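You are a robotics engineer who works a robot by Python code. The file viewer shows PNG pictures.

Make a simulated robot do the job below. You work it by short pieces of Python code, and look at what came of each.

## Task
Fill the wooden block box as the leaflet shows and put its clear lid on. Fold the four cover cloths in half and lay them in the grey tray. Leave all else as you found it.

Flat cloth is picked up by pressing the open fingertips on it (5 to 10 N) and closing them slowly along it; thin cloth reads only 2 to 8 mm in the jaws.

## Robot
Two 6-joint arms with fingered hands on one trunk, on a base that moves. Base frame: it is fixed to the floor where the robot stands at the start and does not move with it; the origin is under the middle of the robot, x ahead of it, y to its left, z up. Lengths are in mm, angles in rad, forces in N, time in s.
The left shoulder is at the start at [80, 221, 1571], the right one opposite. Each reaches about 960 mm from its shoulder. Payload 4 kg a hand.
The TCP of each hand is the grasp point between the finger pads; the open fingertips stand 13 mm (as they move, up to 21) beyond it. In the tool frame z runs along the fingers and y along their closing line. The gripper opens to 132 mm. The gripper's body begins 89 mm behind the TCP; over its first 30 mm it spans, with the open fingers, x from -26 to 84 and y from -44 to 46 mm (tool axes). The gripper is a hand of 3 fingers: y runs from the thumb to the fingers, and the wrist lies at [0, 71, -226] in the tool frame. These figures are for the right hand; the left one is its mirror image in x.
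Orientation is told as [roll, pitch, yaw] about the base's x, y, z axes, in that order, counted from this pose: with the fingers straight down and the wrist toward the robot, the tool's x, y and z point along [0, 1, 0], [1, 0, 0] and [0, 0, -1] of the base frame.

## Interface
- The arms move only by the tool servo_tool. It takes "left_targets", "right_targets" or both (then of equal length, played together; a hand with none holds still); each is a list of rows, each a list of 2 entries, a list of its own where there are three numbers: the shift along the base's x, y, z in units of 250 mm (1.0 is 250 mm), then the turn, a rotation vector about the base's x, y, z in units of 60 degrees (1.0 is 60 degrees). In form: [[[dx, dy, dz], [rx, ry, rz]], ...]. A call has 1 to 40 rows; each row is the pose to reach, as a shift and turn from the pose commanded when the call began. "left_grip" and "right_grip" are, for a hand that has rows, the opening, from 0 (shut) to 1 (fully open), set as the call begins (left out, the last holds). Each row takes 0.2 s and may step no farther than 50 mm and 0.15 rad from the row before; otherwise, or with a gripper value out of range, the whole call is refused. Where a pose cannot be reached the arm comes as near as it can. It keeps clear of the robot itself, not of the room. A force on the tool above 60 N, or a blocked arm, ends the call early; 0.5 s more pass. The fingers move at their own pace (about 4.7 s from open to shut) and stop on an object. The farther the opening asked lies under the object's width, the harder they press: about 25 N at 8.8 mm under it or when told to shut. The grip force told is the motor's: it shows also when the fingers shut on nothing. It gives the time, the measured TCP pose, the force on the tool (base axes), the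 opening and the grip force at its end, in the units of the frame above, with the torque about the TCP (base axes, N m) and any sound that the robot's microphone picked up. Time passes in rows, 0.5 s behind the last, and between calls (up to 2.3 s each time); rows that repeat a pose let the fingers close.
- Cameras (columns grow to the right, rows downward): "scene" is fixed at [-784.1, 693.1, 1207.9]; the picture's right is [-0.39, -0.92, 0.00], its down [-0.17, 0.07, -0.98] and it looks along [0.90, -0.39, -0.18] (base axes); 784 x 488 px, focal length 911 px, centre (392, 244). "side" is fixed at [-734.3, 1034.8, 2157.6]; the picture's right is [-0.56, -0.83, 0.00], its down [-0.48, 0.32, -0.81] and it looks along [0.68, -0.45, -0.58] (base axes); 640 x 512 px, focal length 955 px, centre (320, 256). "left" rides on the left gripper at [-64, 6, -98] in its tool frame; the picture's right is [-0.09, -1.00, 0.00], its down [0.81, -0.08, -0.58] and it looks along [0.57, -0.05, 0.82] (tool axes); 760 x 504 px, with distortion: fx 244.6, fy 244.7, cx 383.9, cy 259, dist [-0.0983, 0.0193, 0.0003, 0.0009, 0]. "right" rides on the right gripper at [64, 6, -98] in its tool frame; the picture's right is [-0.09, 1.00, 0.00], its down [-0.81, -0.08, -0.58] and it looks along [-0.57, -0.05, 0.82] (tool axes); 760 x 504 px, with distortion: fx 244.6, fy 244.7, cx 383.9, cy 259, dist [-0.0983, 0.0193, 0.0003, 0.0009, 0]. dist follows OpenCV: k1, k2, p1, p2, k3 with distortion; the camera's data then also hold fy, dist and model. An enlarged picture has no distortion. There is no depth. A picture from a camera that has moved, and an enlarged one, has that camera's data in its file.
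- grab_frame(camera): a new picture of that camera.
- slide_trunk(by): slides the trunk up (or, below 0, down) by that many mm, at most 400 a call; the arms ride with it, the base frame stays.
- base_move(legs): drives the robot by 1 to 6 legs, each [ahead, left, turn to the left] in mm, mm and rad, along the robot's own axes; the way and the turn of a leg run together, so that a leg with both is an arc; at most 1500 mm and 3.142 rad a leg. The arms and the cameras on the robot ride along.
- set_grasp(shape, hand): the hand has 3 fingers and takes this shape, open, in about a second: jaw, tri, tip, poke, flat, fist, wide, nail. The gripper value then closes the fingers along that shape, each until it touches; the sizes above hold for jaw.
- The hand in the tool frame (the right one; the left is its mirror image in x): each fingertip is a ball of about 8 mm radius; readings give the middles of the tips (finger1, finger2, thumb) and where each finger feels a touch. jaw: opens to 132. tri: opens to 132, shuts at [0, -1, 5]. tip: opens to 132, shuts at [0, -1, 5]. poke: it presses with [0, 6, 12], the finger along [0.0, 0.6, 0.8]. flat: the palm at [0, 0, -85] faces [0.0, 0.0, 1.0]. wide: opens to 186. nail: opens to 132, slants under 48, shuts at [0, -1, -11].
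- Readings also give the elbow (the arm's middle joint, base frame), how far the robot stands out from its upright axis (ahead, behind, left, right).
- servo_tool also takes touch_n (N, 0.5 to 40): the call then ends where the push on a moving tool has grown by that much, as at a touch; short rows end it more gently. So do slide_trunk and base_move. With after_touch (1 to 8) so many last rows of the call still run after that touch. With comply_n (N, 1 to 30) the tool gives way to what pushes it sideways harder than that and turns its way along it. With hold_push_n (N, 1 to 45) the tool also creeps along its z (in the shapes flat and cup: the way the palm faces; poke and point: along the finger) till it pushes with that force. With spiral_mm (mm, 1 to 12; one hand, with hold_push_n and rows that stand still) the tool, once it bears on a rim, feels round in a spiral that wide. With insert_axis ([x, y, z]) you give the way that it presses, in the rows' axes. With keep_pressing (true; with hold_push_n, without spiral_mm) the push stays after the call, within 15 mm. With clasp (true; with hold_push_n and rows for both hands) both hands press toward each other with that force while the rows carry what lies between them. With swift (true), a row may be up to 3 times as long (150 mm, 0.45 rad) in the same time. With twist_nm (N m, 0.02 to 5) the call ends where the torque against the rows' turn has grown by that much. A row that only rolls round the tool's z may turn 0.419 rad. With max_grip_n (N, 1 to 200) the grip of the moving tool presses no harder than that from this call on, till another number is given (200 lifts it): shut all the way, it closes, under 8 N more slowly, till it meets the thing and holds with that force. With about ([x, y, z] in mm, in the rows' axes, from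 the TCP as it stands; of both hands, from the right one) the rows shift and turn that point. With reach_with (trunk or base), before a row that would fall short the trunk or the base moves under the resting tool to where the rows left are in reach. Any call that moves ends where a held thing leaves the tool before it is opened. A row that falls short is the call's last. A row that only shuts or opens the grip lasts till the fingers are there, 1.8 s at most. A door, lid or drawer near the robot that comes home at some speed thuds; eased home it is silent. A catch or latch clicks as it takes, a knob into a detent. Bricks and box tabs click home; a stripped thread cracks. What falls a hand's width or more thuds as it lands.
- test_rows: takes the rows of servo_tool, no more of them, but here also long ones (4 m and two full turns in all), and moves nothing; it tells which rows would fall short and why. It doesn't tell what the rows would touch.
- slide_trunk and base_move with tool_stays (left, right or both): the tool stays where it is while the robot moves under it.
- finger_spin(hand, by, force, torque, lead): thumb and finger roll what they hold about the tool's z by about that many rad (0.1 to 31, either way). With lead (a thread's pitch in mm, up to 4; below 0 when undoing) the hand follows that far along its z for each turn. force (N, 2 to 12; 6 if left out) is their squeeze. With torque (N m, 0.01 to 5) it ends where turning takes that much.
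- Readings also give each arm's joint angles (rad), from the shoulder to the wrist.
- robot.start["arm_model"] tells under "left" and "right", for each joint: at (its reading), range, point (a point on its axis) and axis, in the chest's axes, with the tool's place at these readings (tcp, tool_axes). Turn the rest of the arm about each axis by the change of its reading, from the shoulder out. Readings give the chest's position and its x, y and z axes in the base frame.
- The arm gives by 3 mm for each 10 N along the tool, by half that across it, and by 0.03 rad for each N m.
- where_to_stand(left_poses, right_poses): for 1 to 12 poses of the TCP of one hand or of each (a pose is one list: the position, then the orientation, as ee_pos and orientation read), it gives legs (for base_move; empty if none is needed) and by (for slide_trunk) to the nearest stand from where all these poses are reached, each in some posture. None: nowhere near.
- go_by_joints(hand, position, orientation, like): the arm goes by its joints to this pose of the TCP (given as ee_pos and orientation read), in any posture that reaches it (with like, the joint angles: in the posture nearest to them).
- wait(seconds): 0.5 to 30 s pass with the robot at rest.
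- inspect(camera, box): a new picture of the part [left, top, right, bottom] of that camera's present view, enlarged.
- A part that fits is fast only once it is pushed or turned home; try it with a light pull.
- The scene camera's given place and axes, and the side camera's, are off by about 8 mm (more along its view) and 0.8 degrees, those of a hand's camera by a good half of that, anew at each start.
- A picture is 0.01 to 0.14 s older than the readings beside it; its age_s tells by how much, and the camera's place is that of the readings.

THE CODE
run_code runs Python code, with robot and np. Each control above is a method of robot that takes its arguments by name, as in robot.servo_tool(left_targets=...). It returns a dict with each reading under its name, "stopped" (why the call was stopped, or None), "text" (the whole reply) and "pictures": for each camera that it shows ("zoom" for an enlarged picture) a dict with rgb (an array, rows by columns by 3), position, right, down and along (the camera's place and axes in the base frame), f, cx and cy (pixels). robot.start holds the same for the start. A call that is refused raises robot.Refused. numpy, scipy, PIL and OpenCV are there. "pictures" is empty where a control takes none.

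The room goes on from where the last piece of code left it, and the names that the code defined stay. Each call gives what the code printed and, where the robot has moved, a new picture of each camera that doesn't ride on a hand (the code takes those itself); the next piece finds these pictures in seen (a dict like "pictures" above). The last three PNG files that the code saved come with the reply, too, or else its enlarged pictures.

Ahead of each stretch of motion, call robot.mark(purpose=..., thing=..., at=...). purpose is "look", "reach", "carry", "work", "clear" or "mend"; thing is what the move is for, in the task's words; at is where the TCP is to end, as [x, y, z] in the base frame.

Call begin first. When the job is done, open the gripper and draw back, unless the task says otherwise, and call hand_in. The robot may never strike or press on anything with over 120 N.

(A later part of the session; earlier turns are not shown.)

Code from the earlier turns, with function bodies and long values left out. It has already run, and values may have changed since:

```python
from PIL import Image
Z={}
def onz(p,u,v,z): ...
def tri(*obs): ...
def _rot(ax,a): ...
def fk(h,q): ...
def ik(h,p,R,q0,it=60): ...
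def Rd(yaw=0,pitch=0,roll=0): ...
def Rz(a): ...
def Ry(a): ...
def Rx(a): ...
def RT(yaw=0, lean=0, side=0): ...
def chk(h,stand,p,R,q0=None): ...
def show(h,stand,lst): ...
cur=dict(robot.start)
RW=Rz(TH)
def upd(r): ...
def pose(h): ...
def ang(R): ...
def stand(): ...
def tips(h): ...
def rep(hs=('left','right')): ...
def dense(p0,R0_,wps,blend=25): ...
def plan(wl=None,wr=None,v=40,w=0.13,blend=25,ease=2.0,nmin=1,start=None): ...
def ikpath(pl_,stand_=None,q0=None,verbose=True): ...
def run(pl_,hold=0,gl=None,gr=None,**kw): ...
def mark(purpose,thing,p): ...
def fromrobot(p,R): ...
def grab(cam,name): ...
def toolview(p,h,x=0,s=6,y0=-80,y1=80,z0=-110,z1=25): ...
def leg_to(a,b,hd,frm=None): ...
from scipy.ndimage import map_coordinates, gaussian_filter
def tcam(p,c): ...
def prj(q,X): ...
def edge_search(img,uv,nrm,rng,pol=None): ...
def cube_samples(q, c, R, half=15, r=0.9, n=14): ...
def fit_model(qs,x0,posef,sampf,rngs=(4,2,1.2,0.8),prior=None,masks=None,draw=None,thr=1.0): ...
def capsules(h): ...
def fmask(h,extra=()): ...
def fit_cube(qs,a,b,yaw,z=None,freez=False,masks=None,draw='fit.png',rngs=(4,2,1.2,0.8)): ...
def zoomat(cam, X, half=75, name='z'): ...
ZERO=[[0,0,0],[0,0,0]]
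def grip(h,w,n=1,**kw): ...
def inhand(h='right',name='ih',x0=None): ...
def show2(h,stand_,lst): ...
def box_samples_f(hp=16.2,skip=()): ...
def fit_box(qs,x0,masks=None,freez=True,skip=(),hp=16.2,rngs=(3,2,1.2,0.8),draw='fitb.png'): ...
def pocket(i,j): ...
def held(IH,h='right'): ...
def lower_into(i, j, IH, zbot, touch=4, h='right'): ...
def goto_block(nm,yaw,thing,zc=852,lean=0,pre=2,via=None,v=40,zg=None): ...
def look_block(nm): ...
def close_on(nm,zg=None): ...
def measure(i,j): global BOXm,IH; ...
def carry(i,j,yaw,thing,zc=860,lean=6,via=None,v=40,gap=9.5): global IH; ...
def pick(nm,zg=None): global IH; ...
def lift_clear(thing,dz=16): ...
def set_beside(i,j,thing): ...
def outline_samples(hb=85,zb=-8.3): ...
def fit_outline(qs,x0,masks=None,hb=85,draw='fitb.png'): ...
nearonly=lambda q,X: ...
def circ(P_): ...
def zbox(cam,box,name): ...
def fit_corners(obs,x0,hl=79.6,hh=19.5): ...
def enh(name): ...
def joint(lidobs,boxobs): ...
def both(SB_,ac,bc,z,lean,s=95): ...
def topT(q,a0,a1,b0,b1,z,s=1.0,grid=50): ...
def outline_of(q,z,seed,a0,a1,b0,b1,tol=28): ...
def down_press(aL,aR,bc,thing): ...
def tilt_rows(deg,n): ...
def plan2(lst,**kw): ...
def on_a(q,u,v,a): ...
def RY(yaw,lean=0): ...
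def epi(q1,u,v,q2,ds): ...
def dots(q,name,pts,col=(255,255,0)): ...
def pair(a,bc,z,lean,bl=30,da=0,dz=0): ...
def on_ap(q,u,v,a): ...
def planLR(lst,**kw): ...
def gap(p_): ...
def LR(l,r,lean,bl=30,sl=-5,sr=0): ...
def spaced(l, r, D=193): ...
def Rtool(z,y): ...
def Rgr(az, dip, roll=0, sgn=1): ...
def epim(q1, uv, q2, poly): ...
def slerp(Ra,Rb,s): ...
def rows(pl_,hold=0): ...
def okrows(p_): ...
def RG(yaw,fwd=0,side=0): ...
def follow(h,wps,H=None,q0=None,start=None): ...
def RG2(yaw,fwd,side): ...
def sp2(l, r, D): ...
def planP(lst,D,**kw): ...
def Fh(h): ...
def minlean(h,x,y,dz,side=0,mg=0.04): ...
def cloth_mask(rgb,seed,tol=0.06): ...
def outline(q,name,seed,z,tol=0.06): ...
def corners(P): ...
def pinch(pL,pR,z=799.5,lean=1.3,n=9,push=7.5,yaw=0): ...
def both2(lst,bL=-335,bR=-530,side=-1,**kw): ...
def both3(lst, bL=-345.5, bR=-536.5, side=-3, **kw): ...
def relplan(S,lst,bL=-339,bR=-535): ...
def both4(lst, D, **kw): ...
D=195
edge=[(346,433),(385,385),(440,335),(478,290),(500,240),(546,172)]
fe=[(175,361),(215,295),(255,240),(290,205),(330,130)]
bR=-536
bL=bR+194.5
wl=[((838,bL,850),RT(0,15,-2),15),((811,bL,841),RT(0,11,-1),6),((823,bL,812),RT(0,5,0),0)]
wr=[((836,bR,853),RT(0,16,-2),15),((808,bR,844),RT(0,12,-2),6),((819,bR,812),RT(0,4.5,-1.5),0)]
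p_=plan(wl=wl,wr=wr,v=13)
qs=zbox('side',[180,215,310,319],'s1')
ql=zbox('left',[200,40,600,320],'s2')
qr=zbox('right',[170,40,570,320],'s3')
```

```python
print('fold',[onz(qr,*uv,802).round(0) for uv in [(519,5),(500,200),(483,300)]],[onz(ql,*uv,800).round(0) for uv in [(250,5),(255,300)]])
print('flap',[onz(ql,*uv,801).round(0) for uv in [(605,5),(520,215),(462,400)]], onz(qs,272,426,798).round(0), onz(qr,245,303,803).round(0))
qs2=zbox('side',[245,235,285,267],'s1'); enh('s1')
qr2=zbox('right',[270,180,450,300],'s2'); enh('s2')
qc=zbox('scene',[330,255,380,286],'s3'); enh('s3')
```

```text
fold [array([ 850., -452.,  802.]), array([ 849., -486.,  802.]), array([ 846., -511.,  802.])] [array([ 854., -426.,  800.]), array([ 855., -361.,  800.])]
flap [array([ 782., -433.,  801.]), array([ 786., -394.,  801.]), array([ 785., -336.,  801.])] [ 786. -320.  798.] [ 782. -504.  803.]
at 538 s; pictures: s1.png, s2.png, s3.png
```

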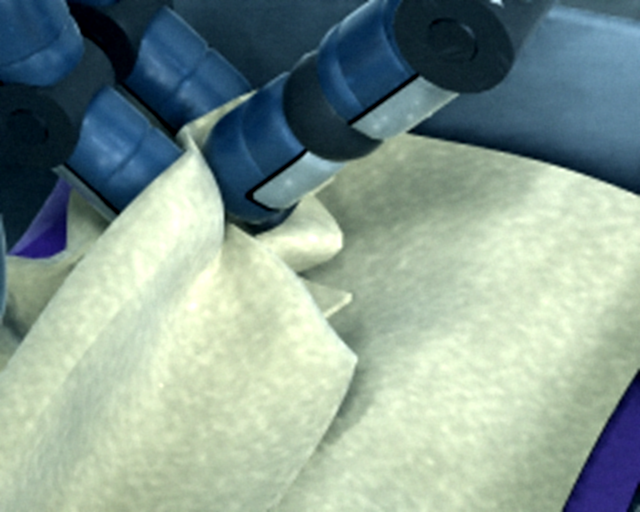

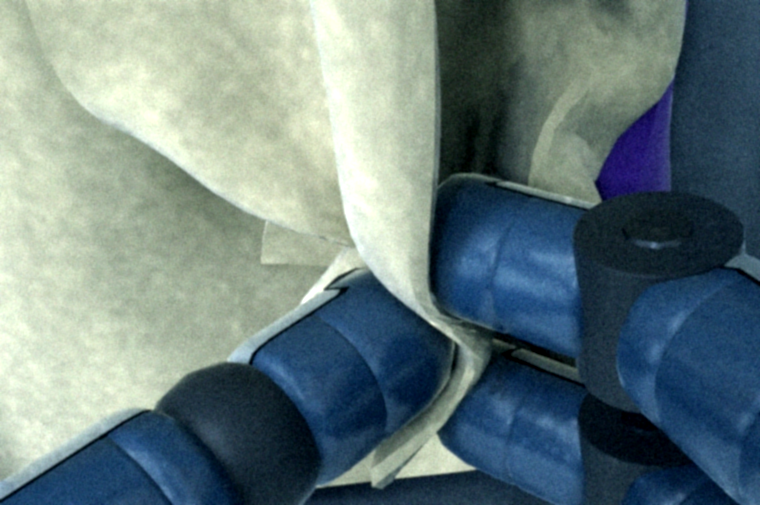

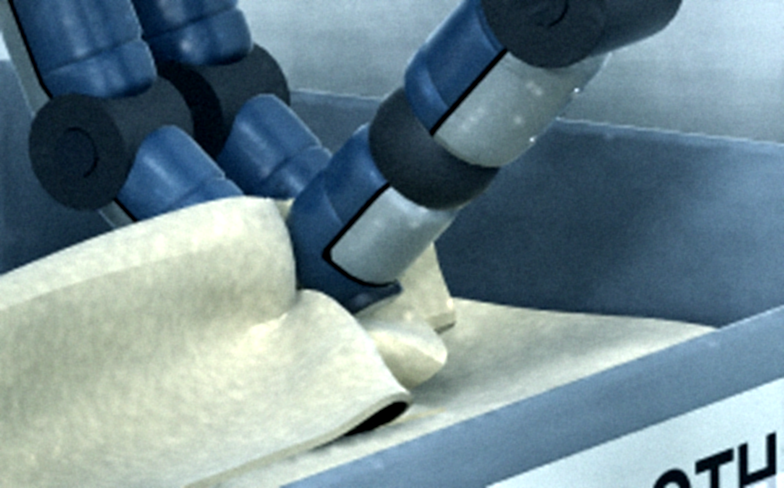

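```python
mark('mend','cream cover cloth',(812,-535,838))
p_=plan(wr=[((812,-534.3,840),RT(0,11,-2),0)],v=12,ease=1); ikpath(p_); okrows(p_); run(p_); rep(('right',))
qs2=zbox('side',[240,228,290,268],'s1'); enh('s1')
qr2=zbox('right',[270,170,450,290],'s2'); enh('s2')
qc=zbox('scene',[325,245,385,283],'s3'); enh('s3')
```

```text
right 4 rows; max err 0.0 min marg 0.05 maxdq 0.09 min b of arm -531 end q [ 0.15  0.03  1.43 -0.12 -1.96 -0.17] 
t 539.5 stopped None stand [ 377.3 -242.6   -0.5 1522.3]
  right [ 812.2 -534.5  839.9] ypr [ 0.05 11.01 -2.07] w 6.7 g 20.4 F [ 0.07  3.16 -1.3 ] M [-0.3  -0.   -0.01] tips [[11.5, 4.2, 3.3], [-12.3, 3.5, 3.1], [-0.2, -8.0, 1.6]]
at 540 s; pictures: scene, side, s1.png, s2.png, s3.png
```

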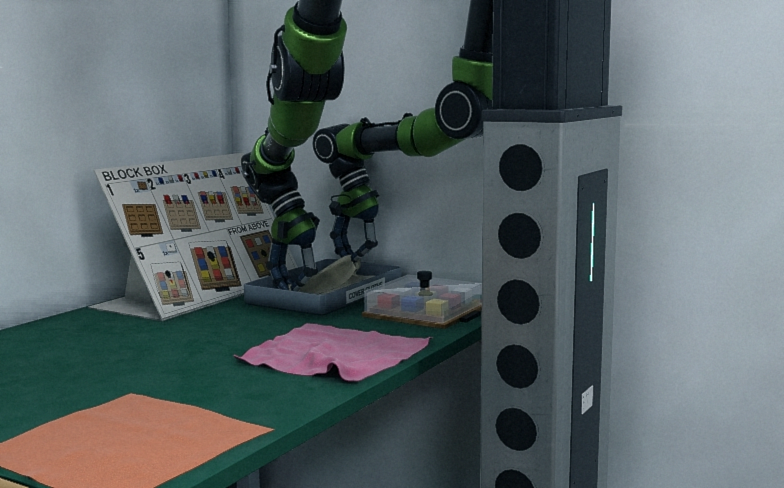

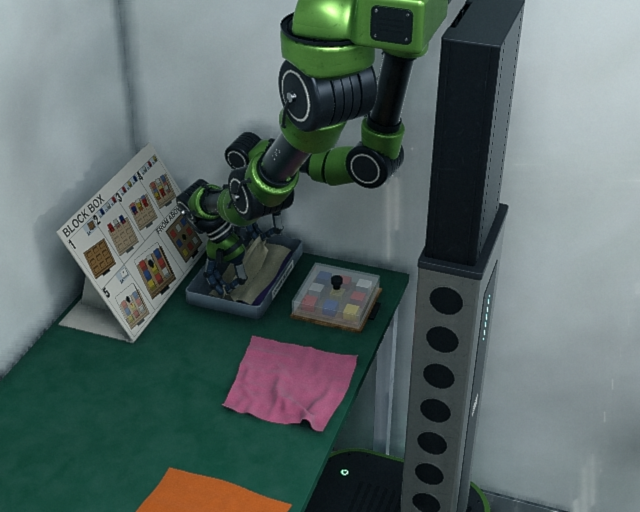

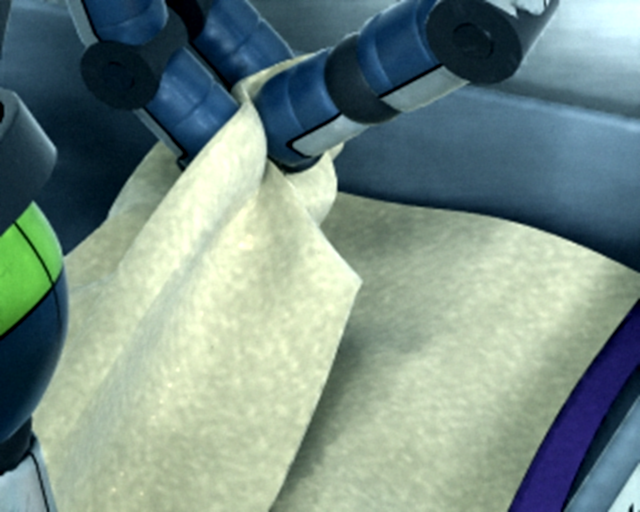

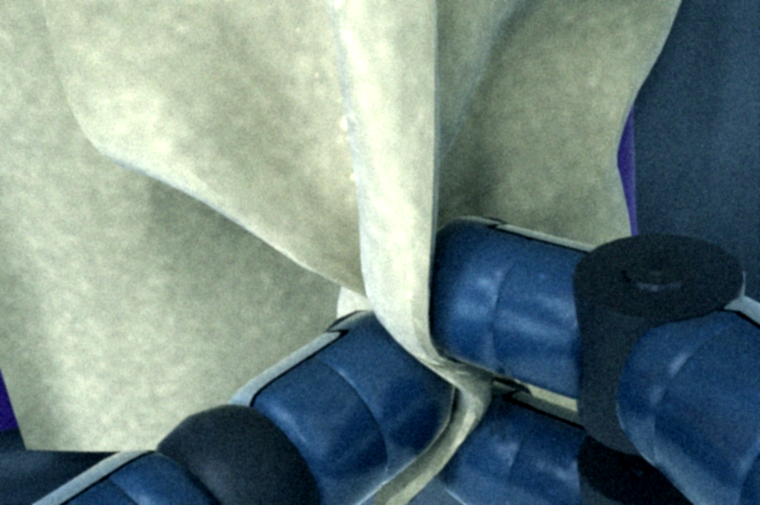

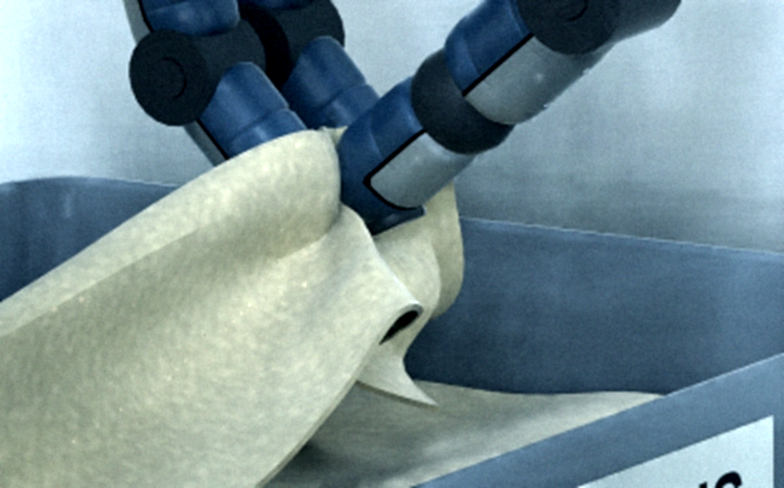

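```python
print([onz(qc,435,404,z).round(0) for z in (797,803,810)])
mark('mend','cream cover cloth',(812,-535,840))
grip('right',34,2); rep(('right',))
qs2=zbox('side',[240,228,290,268],'s1'); enh('s1')
qr2=zbox('right',[230,120,500,300],'s2'); enh('s2')
qc=zbox('scene',[325,250,385,288],'s3'); enh('s3')
```

```text
[array([ 804., -549.,  797.]), array([ 789., -527.,  803.]), array([ 772., -500.,  810.])]
t 540.7 stopped None stand [ 377.3 -242.6   -0.5 1522.3]
  right [ 812.1 -534.8  840. ] ypr [ 0.05 11.12 -2.07] w 34.2 g 0.1 F [ 0.12  1.52 -1.  ] M [-0.26  0.02 -0.02] tips [[12.0, 24.2, 4.3], [-11.6, 25.3, 5.1], [0.2, -27.2, 3.2]]
at 541 s; pictures: scene, side, s1.png, s2.png, s3.png
```

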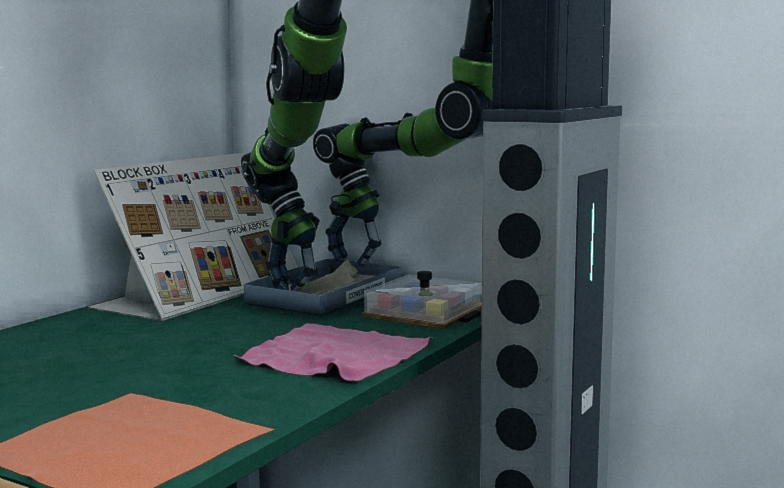

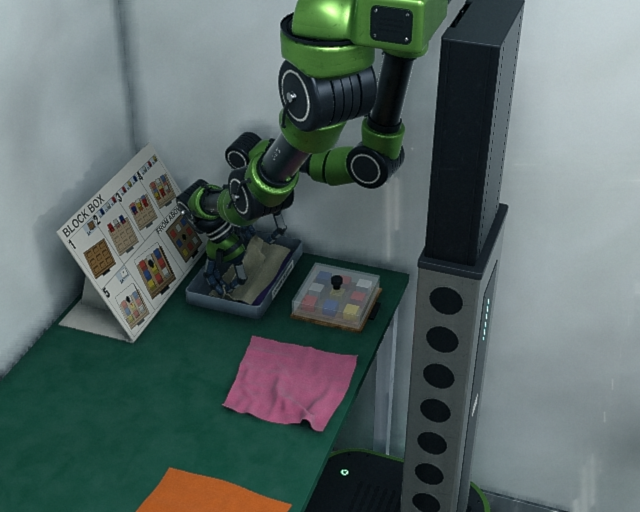

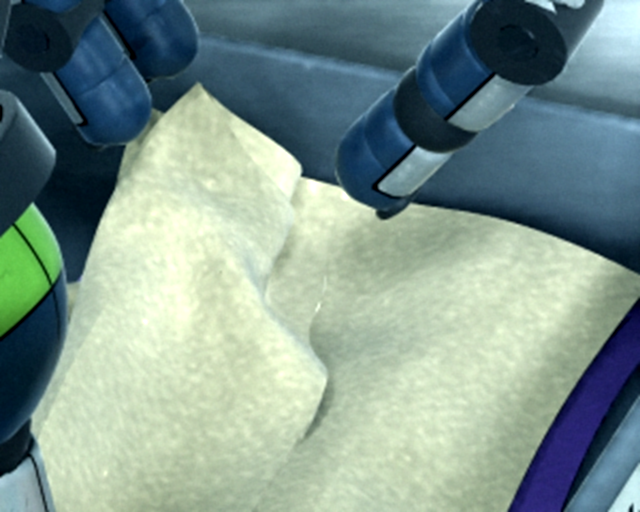

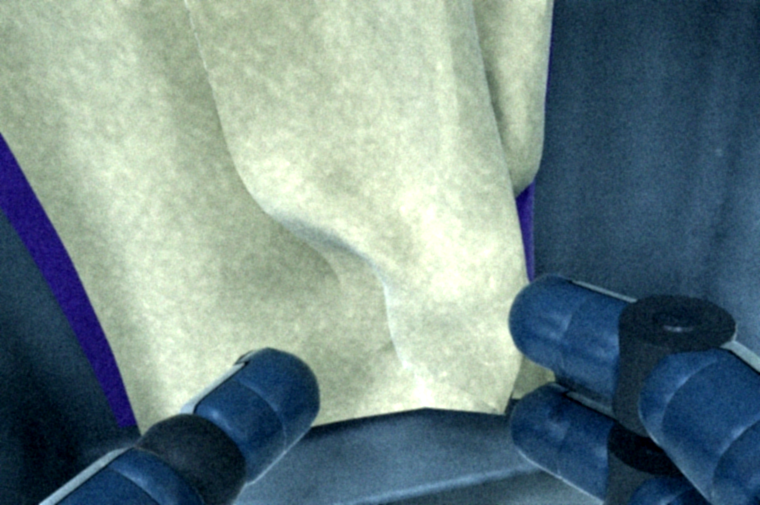

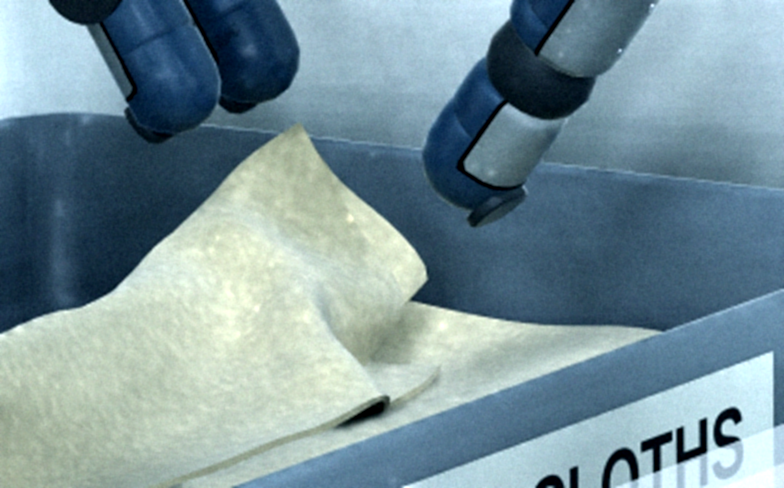

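```python
print('crest tip',tri((qs2,198,85),(qr2,503,413),(qc,299,125)))
print('side kink',tri((qs2,301,170),(qr2,425,407),(qc,427,278)))
print('edge kink',tri((qs2,327,375),(qr2,262,207),(qc,385,400)))
print('corner',tri((qs2,326,272),(qc,440,368)), prj(qr2,tri((qs2,326,272),(qc,440,368))[0]))
print('valley',tri((qs2,268,290),(qr2,385,280),(qc,330,325)))
qr3=zbox('right',[305,170,425,280],'s1'); enh('s1')
qs3=zbox('side',[255,238,275,264],'s2'); enh('s2')
```

```text
crest tip (array([ 830.22, -549.51,  830.42]), [0.9, 0.9, 0.1])
side kink (array([ 816.69, -566.41,  802.84]), [0.7, 0.6, 0.1])
edge kink (array([ 788.51, -511.17,  796.42]), [0.7, 0.9, 0.3])
corner (array([ 805.01, -550.68,  791.55]), [0.9, 0.9]) [368.13 338.51]
valley (array([ 810.07, -529.03,  801.72]), [2.0, 1.0, 1.3])
at 541 s; pictures: s1.png, s2.png
```

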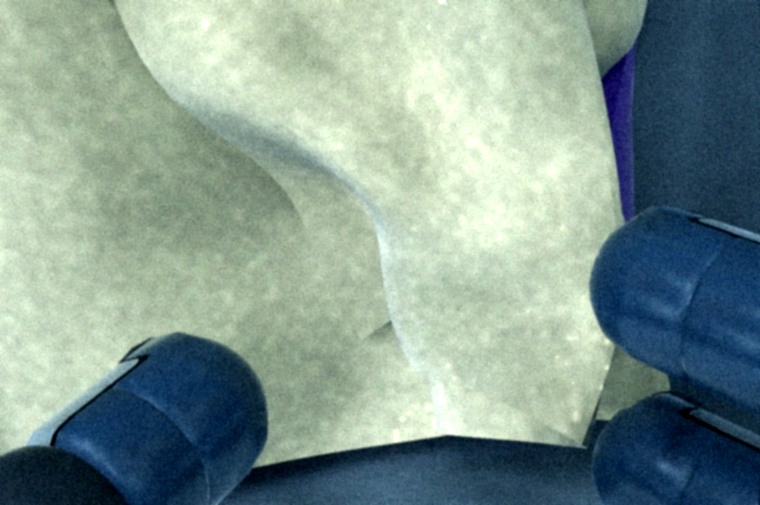

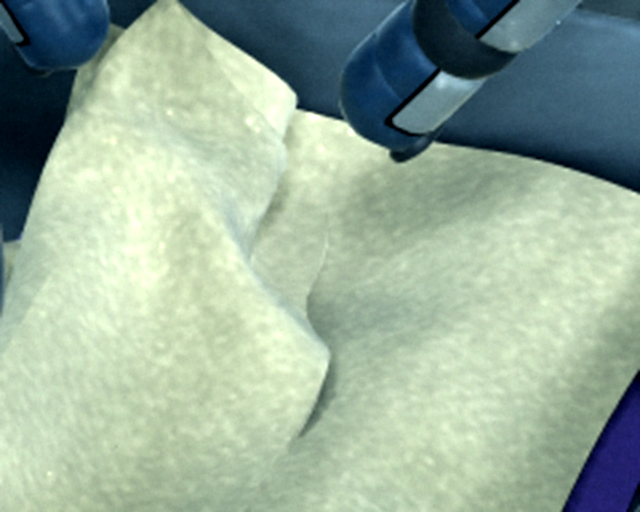

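```python
mark('work','cream cover cloth',(823,-541,804))
p_=plan(wr=[((823,-540,828),RT(0,7,-3),6),((823,-541,809),RT(0,3.5,-3),0)],v=8,ease=1,nmin=5)
p_['left']=plan(wl=[((823,-341.3,808.5),RT(0,5,0),0)],v=8,ease=1,nmin=len(p_['right']))['left']
ikpath(p_); okrows(p_); run(p_,gr=21); rep()
upd(robot.servo_tool(left_targets=[ZERO]*4,right_targets=[ZERO]*4,hold_push_n=5)); rep()
print(tips('left').round(1),tips('right').round(1), cur['left_joint angles'])
qs2=zbox('side',[240,228,290,268],'s1'); enh('s1')
qr2=zbox('right',[260,150,480,297],'s2'); enh('s2')
qc=zbox('scene',[325,250,385,288],'s3'); enh('s3')
```

```text
right 6 rows; max err 0.0 min marg 0.05 maxdq 0.07 min b of arm -532 end q [ 0.14  0.19  1.12 -0.14 -1.94 -0.14] 
left 6 rows; max err 0.0 min marg 0.38 maxdq 0.03 min b of arm -341 end q [-0.65  0.57  0.53  0.36 -1.6   0.58] 
t 542.7 stopped None stand [ 377.3 -242.5   -0.5 1522.3]
  left [ 822.7 -342.1  808.6] ypr [-0.35  4.93 -0.03] w 7.0 g 20.0 F [0.51 0.37 0.8 ] M [-0.08  0.11  0.02] tips [[-11.5, 4.0, 3.6], [11.7, 3.5, 3.4], [-0.4, -7.6, 1.0]]
  right [ 823.  -540.4  808.8] ypr [-0.25  3.72 -2.93] w 20.5 g 0.0 F [-0.16  1.48  0.  ] M [-0.23 -0.01  0.03] tips [[12.1, 18.3, 4.5], [-12.3, 18.4, 4.7], [0.2, -19.8, 4.0]]
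t 543.9 stopped None stand [ 377.3 -242.6   -0.5 1522.3]
  left [ 823.5 -342.2  806.3] ypr [-0.35  4.93 -0.03] w 7.0 g 19.8 F [ 0.17 -0.62  2.9 ] M [-0.08  0.04  0.01] tips [[-11.5, 4.0, 3.6], [11.7, 3.5, 3.4], [-0.4, -7.6, 1.0]]
  right [ 823.1 -540.6  803.5] ypr [-0.25  3.72 -2.93] w 20.9 g 0.1 F [-0.36  1.37  0.6 ] M [-0.2  -0.    0.04] tips [[12.1, 18.3, 4.5], [-12.3, 18.4, 4.7], [0.2, -19.8, 4.0]]
[[ 827.7 -353.7  803.1]
 [ 827.3 -330.5  803.2]
 [ 816.  -342.5  804.7]] [[ 841.7 -528.8  799.6]
 [ 841.7 -553.2  800.6]
 [ 803.6 -540.6  798.2]] [-0.651, 0.583, 0.0, 0.506, 0.356, -1.595, 0.565]
at 544 s; pictures: scene, side, s1.png, s2.png, s3.png
```

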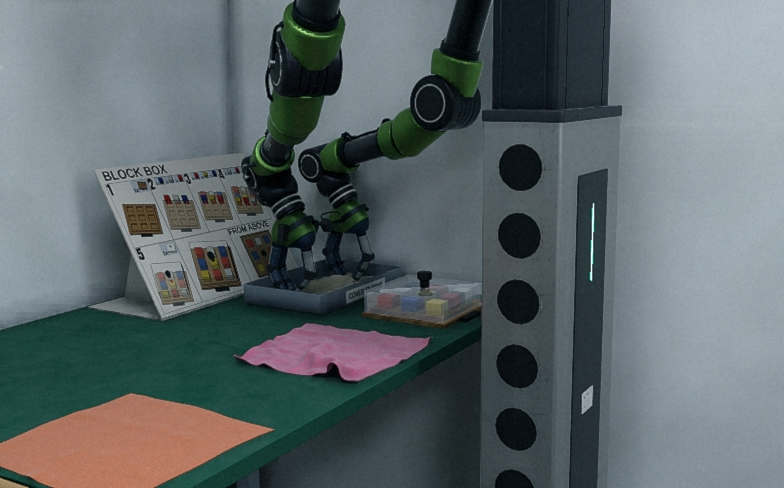

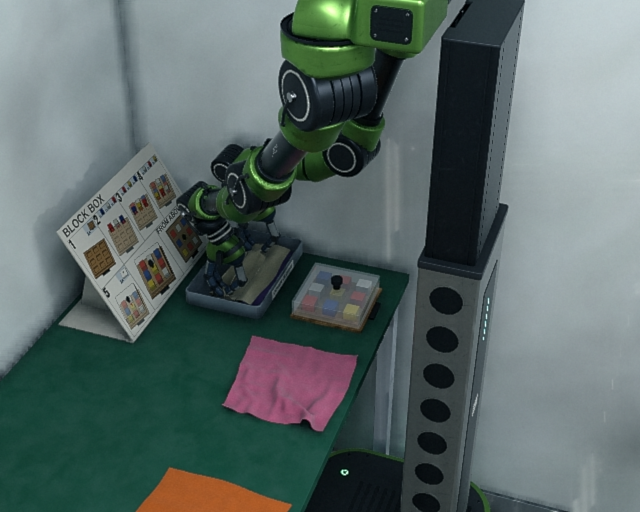

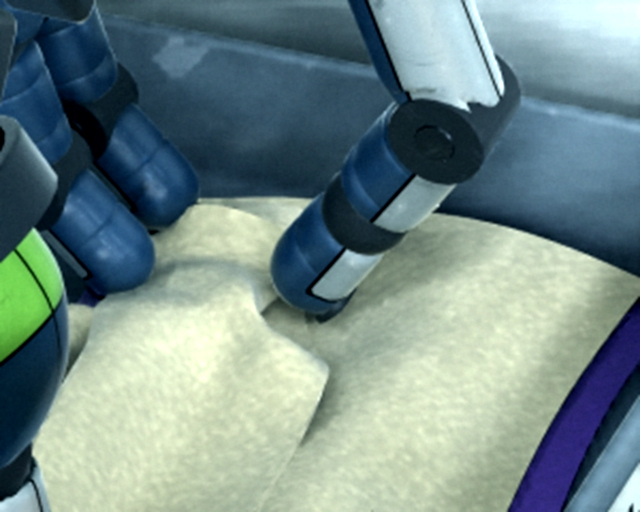

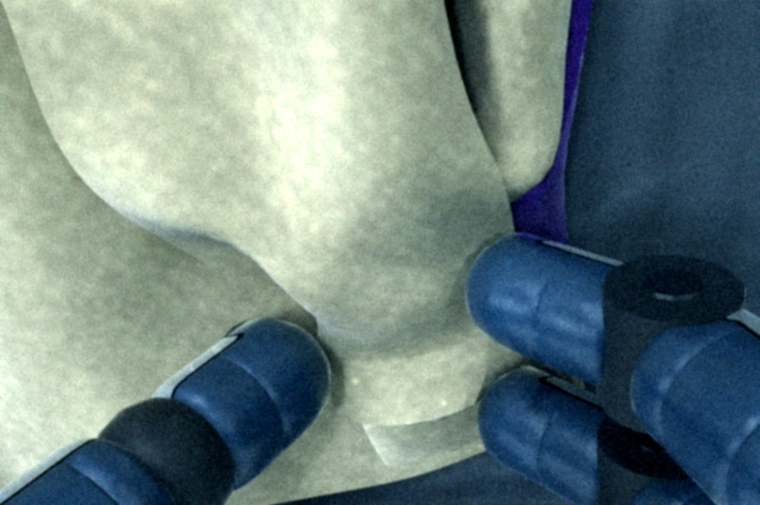

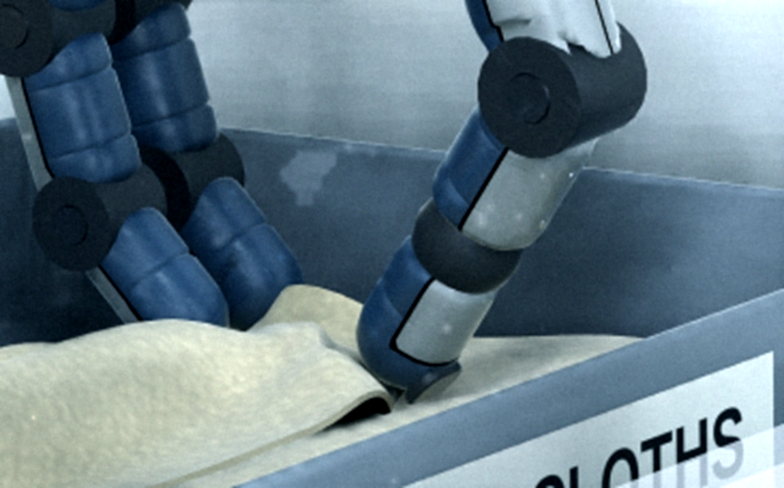

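```python
print('near edge',[onz(qr3,*uv,792.5).round(1) for uv in [(255,158),(285,190),(302,220)]],'side edge',[onz(qr3,*uv,792.5).round(1) for uv in [(390,322),(360,340)]])
print('side cam',[onz(qs3,*uv,792.5).round(1) for uv in [(306,312),(315,280),(326,250),(328,215)]])
q_=zbox('right',[310,215,400,285],'s1'); 
from PIL import ImageOps
im=np.array(Image.open('s1.png').convert('L')).astype(float); g=gaussian_filter(im,2)-gaussian_filter(im,14); Image.fromarray(np.clip(128+g*14,0,255).astype(np.uint8)).save('s1.png')
im=Z['s1']['rgb']; 
q_2=zbox('side',[258,245,274,262],'s2'); im=np.array(Image.open('s2.png').convert('L')).astype(float); g=gaussian_filter(im,2)-gaussian_filter(im,14); Image.fromarray(np.clip(128+g*14,0,255).astype(np.uint8)).save('s2.png')
dots(q_,'s1',[(803.6,-540.6,791)]); dots(q_2,'s2',[(803.6,-540.6,791)])
```

```text
near edge [array([ 796.1, -523.3,  792.5]), array([ 799.2, -528.4,  792.5]), array([ 800.7, -533.2,  792.5])] side edge [array([ 810.7, -552. ,  792.5]), array([ 805.9, -554.3,  792.5])]
side cam [array([ 799.4, -526.1,  792.5]), array([ 801.4, -534.6,  792.5]), array([ 802.9, -542.8,  792.5]), array([ 806.3, -551.8,  792.5])]
at 544 s; pictures: s1.png, s2.png
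```

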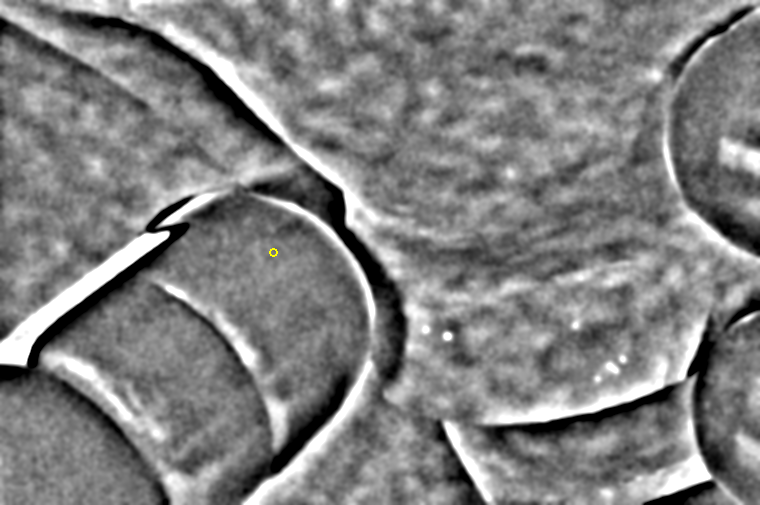

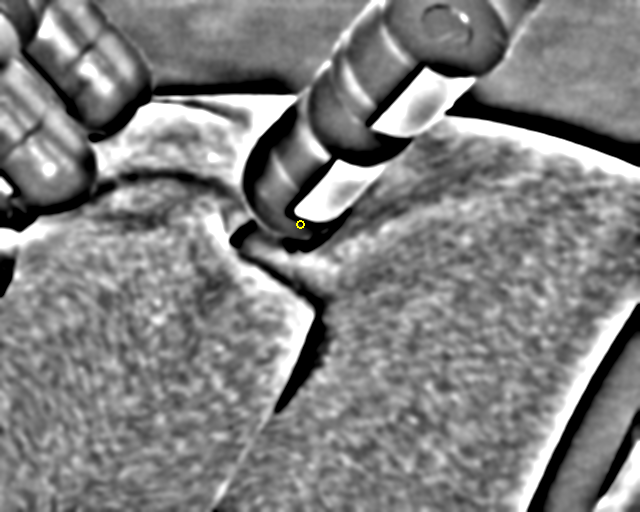

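```python
mark('work','cream cover cloth',(800,-541,805))
def tcp_for_thumb(th,R,y=-19.8,z=4.0): return np.array(th,float)-R@np.array([0,y,z])
R9=RT(0,10,-3)
p_=plan(wr=[(tcp_for_thumb((806,-541,802),RT(0,7,-3)),RT(0,7,-3),1),(tcp_for_thumb((809,-542,799),R9),R9,0)],v=4,ease=0.5,nmin=3); run(p_)
upd(robot.servo_tool(left_targets=[ZERO]*5,right_targets=[ZERO]*5,hold_push_n=4.5)); rep()
print(tips('left').round(1),tips('right').round(1))
def shift_rows(d,n,hold=0):
    v=RW@np.array(d,float)/250
    return [[(v*min(i+1,n)/n).tolist(),[0,0,0]] for i in range(n+hold)]
upd(robot.servo_tool(left_targets=shift_rows((-20,0,0),7,2),right_targets=shift_rows((-26,-3,0),8,1),left_grip=42/132,hold_push_n=4.5)); rep()
print(tips('left').round(1),tips('right').round(1))
qs=zbox('side',[180,215,310,319],'s1'); enh('s1')
ql=zbox('left',[200,40,600,320],'s2'); enh('s2')
qr=zbox('right',[200,90,540,320],'s3'); enh('s3')
```

```text
t 546.3 stopped None stand [ 377.3 -242.6   -0.5 1522.3]
  left [ 823.3 -341.3  802.2] ypr [-0.35  4.93 -0.03] w 7.0 g 20.3 F [0.46 0.29 0.9 ] M [-0.09  0.06  0.04] tips [[-11.5, 4.0, 3.6], [11.7, 3.5, 3.4], [-0.4, -7.6, 1.0]]
  right [ 828.4 -542.   804.2] ypr [-0.08  9.69 -3.18] w 20.3 g 0.1 F [-1.63  2.18  4.1 ] M [-0.21  0.15 -0.02] tips [[11.2, 17.9, 5.8], [-12.3, 18.4, 4.7], [-0.2, -19.5, 4.1]]
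[[ 827.5 -352.8  799. ]
 [ 827.1 -329.6  799.1]
 [ 815.8 -341.6  800.6]] [[ 847.  -531.   800.9]
 [ 847.3 -554.4  803.3]
 [ 809.8 -542.6  796.9]]
t 548.5 stopped None stand [ 377.3 -242.5   -0.5 1522.4]
  left [ 803.3 -341.5  801.4] ypr [-0.35  4.93 -0.03] w 30.4 g 1.3 F [1.37 0.86 4.5 ] M [-0.1   0.13  0.03] tips [[-12.6, 19.1, 4.0], [12.0, 26.1, 4.7], [-0.2, -19.2, 2.1]]
  right [ 804.9 -544.6  801.9] ypr [-0.1  10.04 -3.18] w 21.1 g 0.0 F [3.52 2.63 6.  ] M [-0.25  0.1  -0.03] tips [[11.2, 17.9, 5.8], [-12.3, 18.4, 4.7], [-0.7, -18.4, 2.4]]
[[ 822.6 -354.2  799.1]
 [ 829.8 -329.7  799. ]
 [ 784.4 -341.6  797.7]] [[ 823.5 -533.5  798.7]
 [ 823.8 -556.9  801.2]
 [ 787.2 -545.5  796.4]]
at 549 s; pictures: scene, side, s1.png, s2.png, s3.png
```

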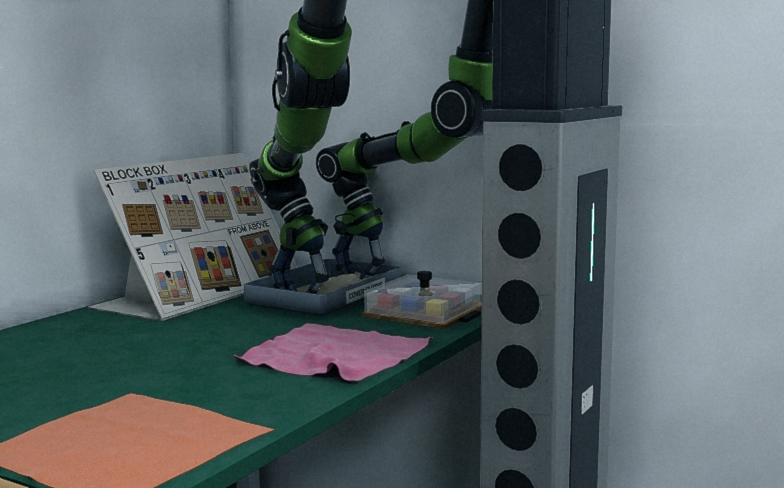

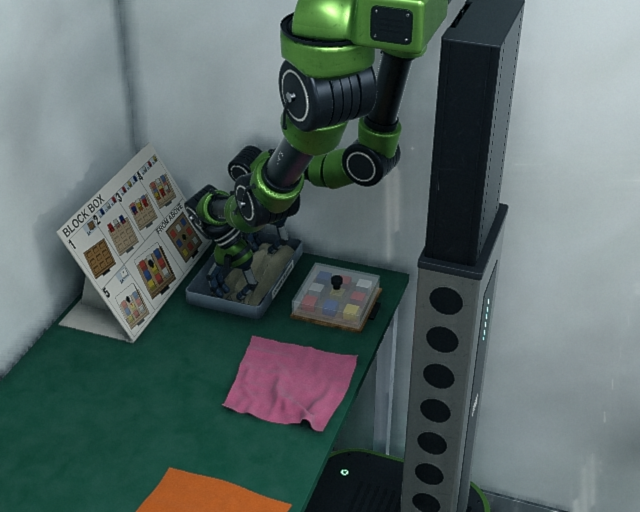

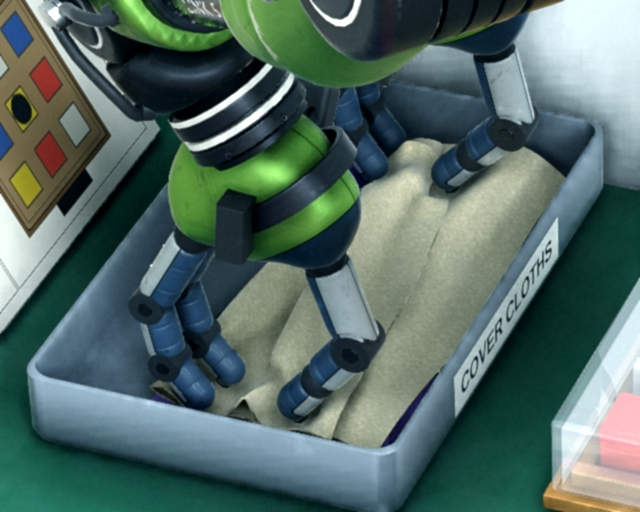

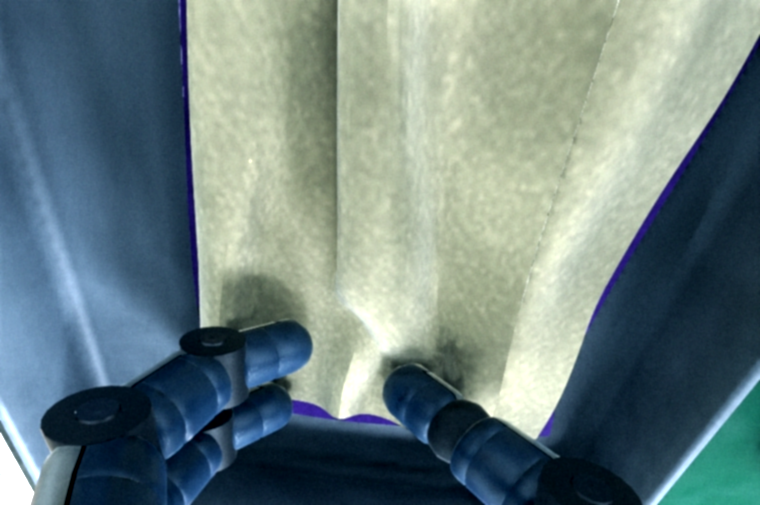

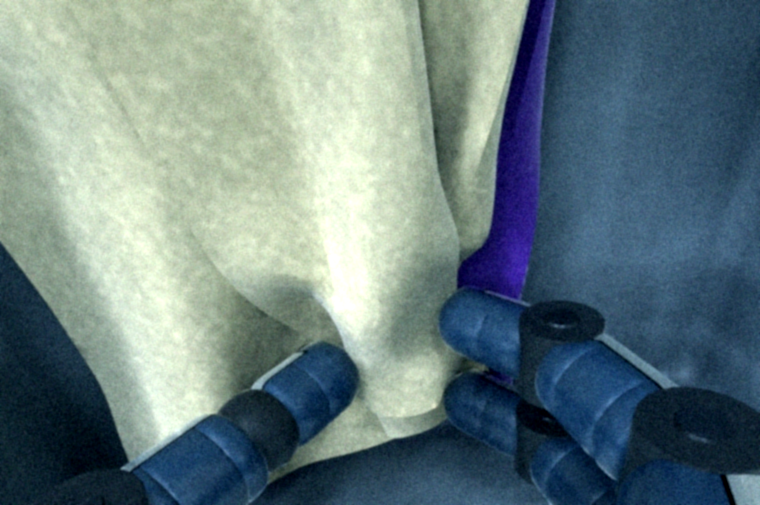

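```python
print('L top edge',[onz(ql,*uv,797).round(0) for uv in [(617,3),(570,150),(520,300),(503,385)]],'L bottom',[onz(ql,*uv,792).round(0) for uv in [(758,38),(680,175),(592,320),(540,435)]],'fold',[onz(ql,*uv,797).round(0) for uv in [(186,3),(198,320)]])
mark('mend','cream cover cloth',(800,-540,845))
p_=plan(wr=[((803,-541,848),RT(0,13,-3),0)],v=14,ease=1); ikpath(p_); okrows(p_); run(p_); rep()
qs2=zbox('side',[240,228,300,276],'s1'); enh('s1')
qr2=zbox('right',[210,60,490,280],'s2'); enh('s2')
qc=zbox('scene',[325,255,395,299],'s3'); enh('s3')
```

```text
L top edge [array([ 762., -432.,  797.]), array([ 761., -409.,  797.]), array([ 761., -374.,  797.]), array([ 757., -348.,  797.])] L bottom [array([ 731., -430.,  792.]), array([ 733., -406.,  792.]), array([ 737., -369.,  792.]), array([ 736., -326.,  792.])] fold [array([ 844., -425.,  797.]), array([ 851., -357.,  797.])]
right 5 rows; max err 0.0 min marg 0.06 maxdq 0.06 min b of arm -535 end q [ 0.17 -0.02  1.51 -0.14 -1.95 -0.18] 
t 550.0 stopped None stand [ 377.3 -242.6   -0.5 1522.3]
  left [ 803.4 -341.8  801.6] ypr [-0.35  4.81 -0.03] w 29.9 g 0.5 F [1.2  1.48 5.2 ] M [-0.11  0.19  0.02] tips [[-12.1, 21.5, 5.0], [12.0, 26.1, 4.7], [0.3, -19.8, 1.4]]
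  right [ 800.9 -541.2  844.6] ypr [ 0.17 12.51 -2.59] w 20.5 g 0.1 F [-0.02  1.5  -1.  ] M [-0.26 -0.01 -0.03] tips [[11.2, 17.9, 5.8], [-12.3, 18.4, 4.7], [0.3, -20.3, 4.1]]
at 550 s; pictures: scene, side, s1.png, s2.png, s3.png
```

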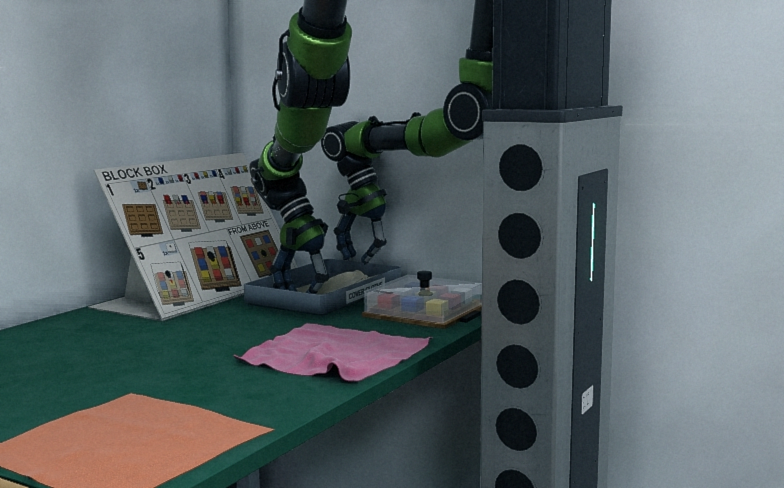

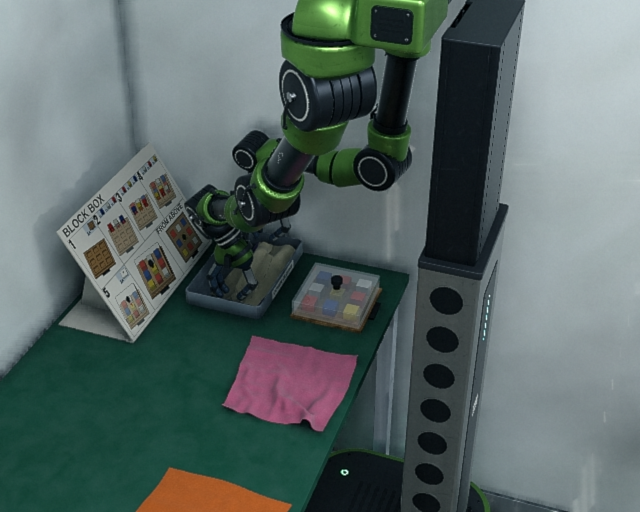

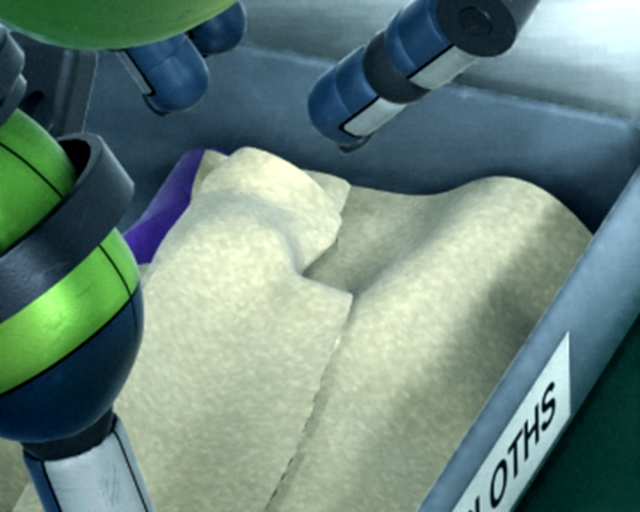

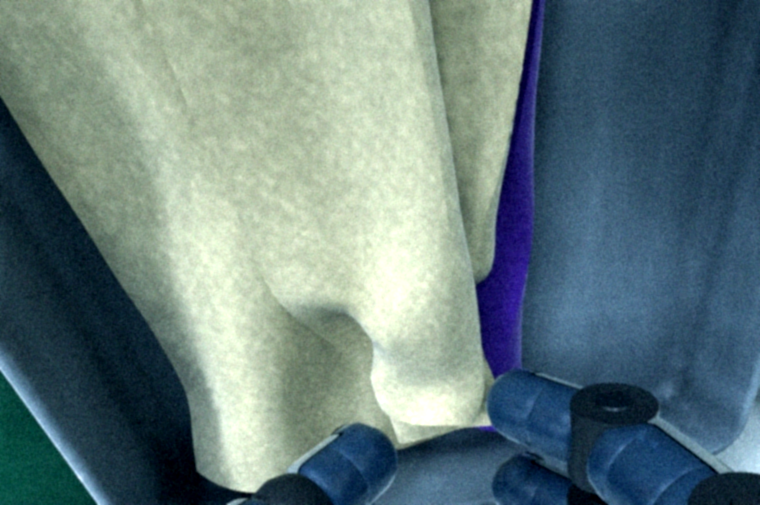

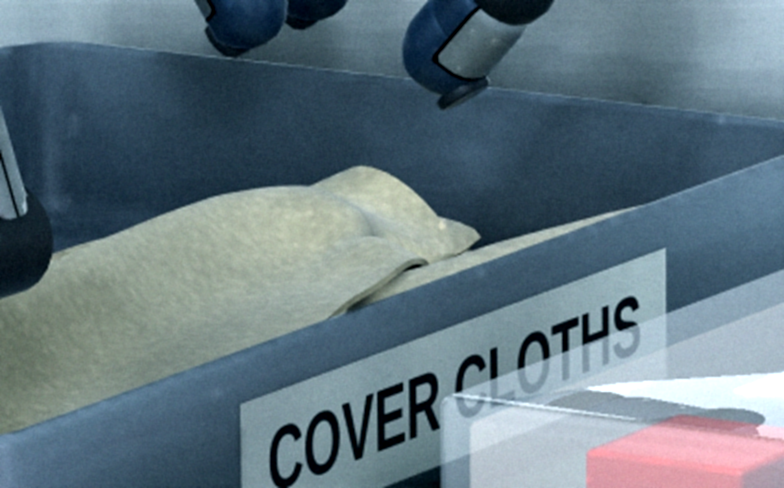

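```python
print('edge kink',tri((qs2,352,295),(qr2,272,292),(qc,425,262)))
print('valley',tri((qs2,303,272),(qr2,360,325)))
print('side kink2',tri((qs2,350,183),(qr2,400,443),(qc,480,236)))
print('bulge',tri((qs2,340,215),(qr2,380,400)))
print('crest end',tri((qs2,250,148),(qc,360,166)))
print('hump',onz(qs2,500,178,810).round(0),onz(qr2,197,470,790).round(0),onz(qr2,187,395,790).round(0),onz(qr2,0,100,790).round(0))
print('fold notch',onz(qr2,492,265,797).round(0),onz(qr2,530,0,797).round(0),'purple fold',onz(qr2,523,330,795).round(0))
qr3=zbox('right',[310,170,430,270],'s1'); enh('s1')
qs3=zbox('side',[254,238,280,262],'s2'); enh('s2')
```

```text
edge kink (array([ 767.69, -510.3 ,  805.15]), [1.8, 0.8, 1.3])
valley (array([ 786.23, -523.14,  800.66]), [0.1, 0.1])
side kink2 (array([ 791.82, -567.58,  795.5 ]), [0.8, 0.7, 0.3])
bulge (array([ 787.26, -547.62,  800.44]), [0.3, 0.3])
crest end (array([ 812.55, -556.67,  808.41]), [0.8, 0.8])
hump [ 752. -562.  810.] [ 725. -568.  790.] [ 732. -541.  790.] [ 724. -469.  790.]
fold notch [ 825. -514.  797.] [ 835. -460.  797.] purple fold [ 834. -535.  795.]
at 550 s; pictures: s1.png, s2.png
```

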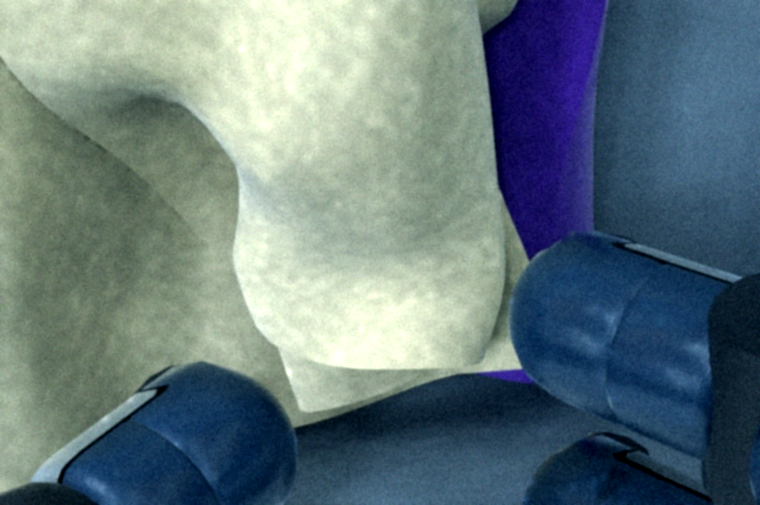

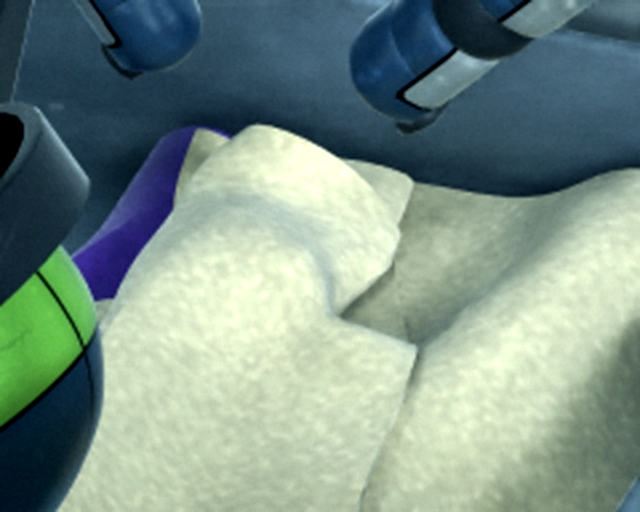

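```python
se=[(411,375),(402,325),(396,290),(396,268)]
for uv in [(60,110),(130,165),(200,243)]: print('strip edge',epim(qr3,uv,qs3,se),onz(qr3,*uv,794).round(1))
zf=[(415,348),(340,315),(392,268),(400,235)]
for uv in [(160,97),(238,180),(234,260),(262,335)]: print('Z fold',epim(qr3,uv,qs3,zf),onz(qr3,*uv,801).round(1))
im=Z['s1']['rgb'].astype(float).mean(2); g=gaussian_filter(im,2.5)-gaussian_filter(im,16); Image.fromarray(np.clip(128+g*16,0,255).astype(np.uint8)).save('s1.png')
im=Z['s2']['rgb'].astype(float).mean(2); g=gaussian_filter(im,2.5)-gaussian_filter(im,16); Image.fromarray(np.clip(128+g*16,0,255).astype(np.uint8)).save('s2.png')
```

```text
strip edge (array([ 772.8, -513.2,  814.9]), 0.0) [ 770.  -520.9  794. ]
strip edge (array([ 777.3, -523.7,  805.9]), 0.0) [ 776.2 -528.8  794. ]
strip edge (array([ 782.7, -536.9,  800.4]), 0.2) [ 782.3 -540.4  794. ]
Z fold (array([ 781.9, -517.6,  803.4]), 0.0) [ 781.8 -518.5  801. ]
Z fold (array([ 788.4, -532. ,  795.9]), 0.0) [ 788.4 -529.6  801. ]
Z fold (array([ 786.1, -542.3,  796.3]), 0.1) [ 786.1 -539.8  801. ]
Z fold (array([ 788.4, -553.8,  795.1]), 1.0) [ 787.7 -551.   801. ]
at 550 s; pictures: s1.png, s2.png
```

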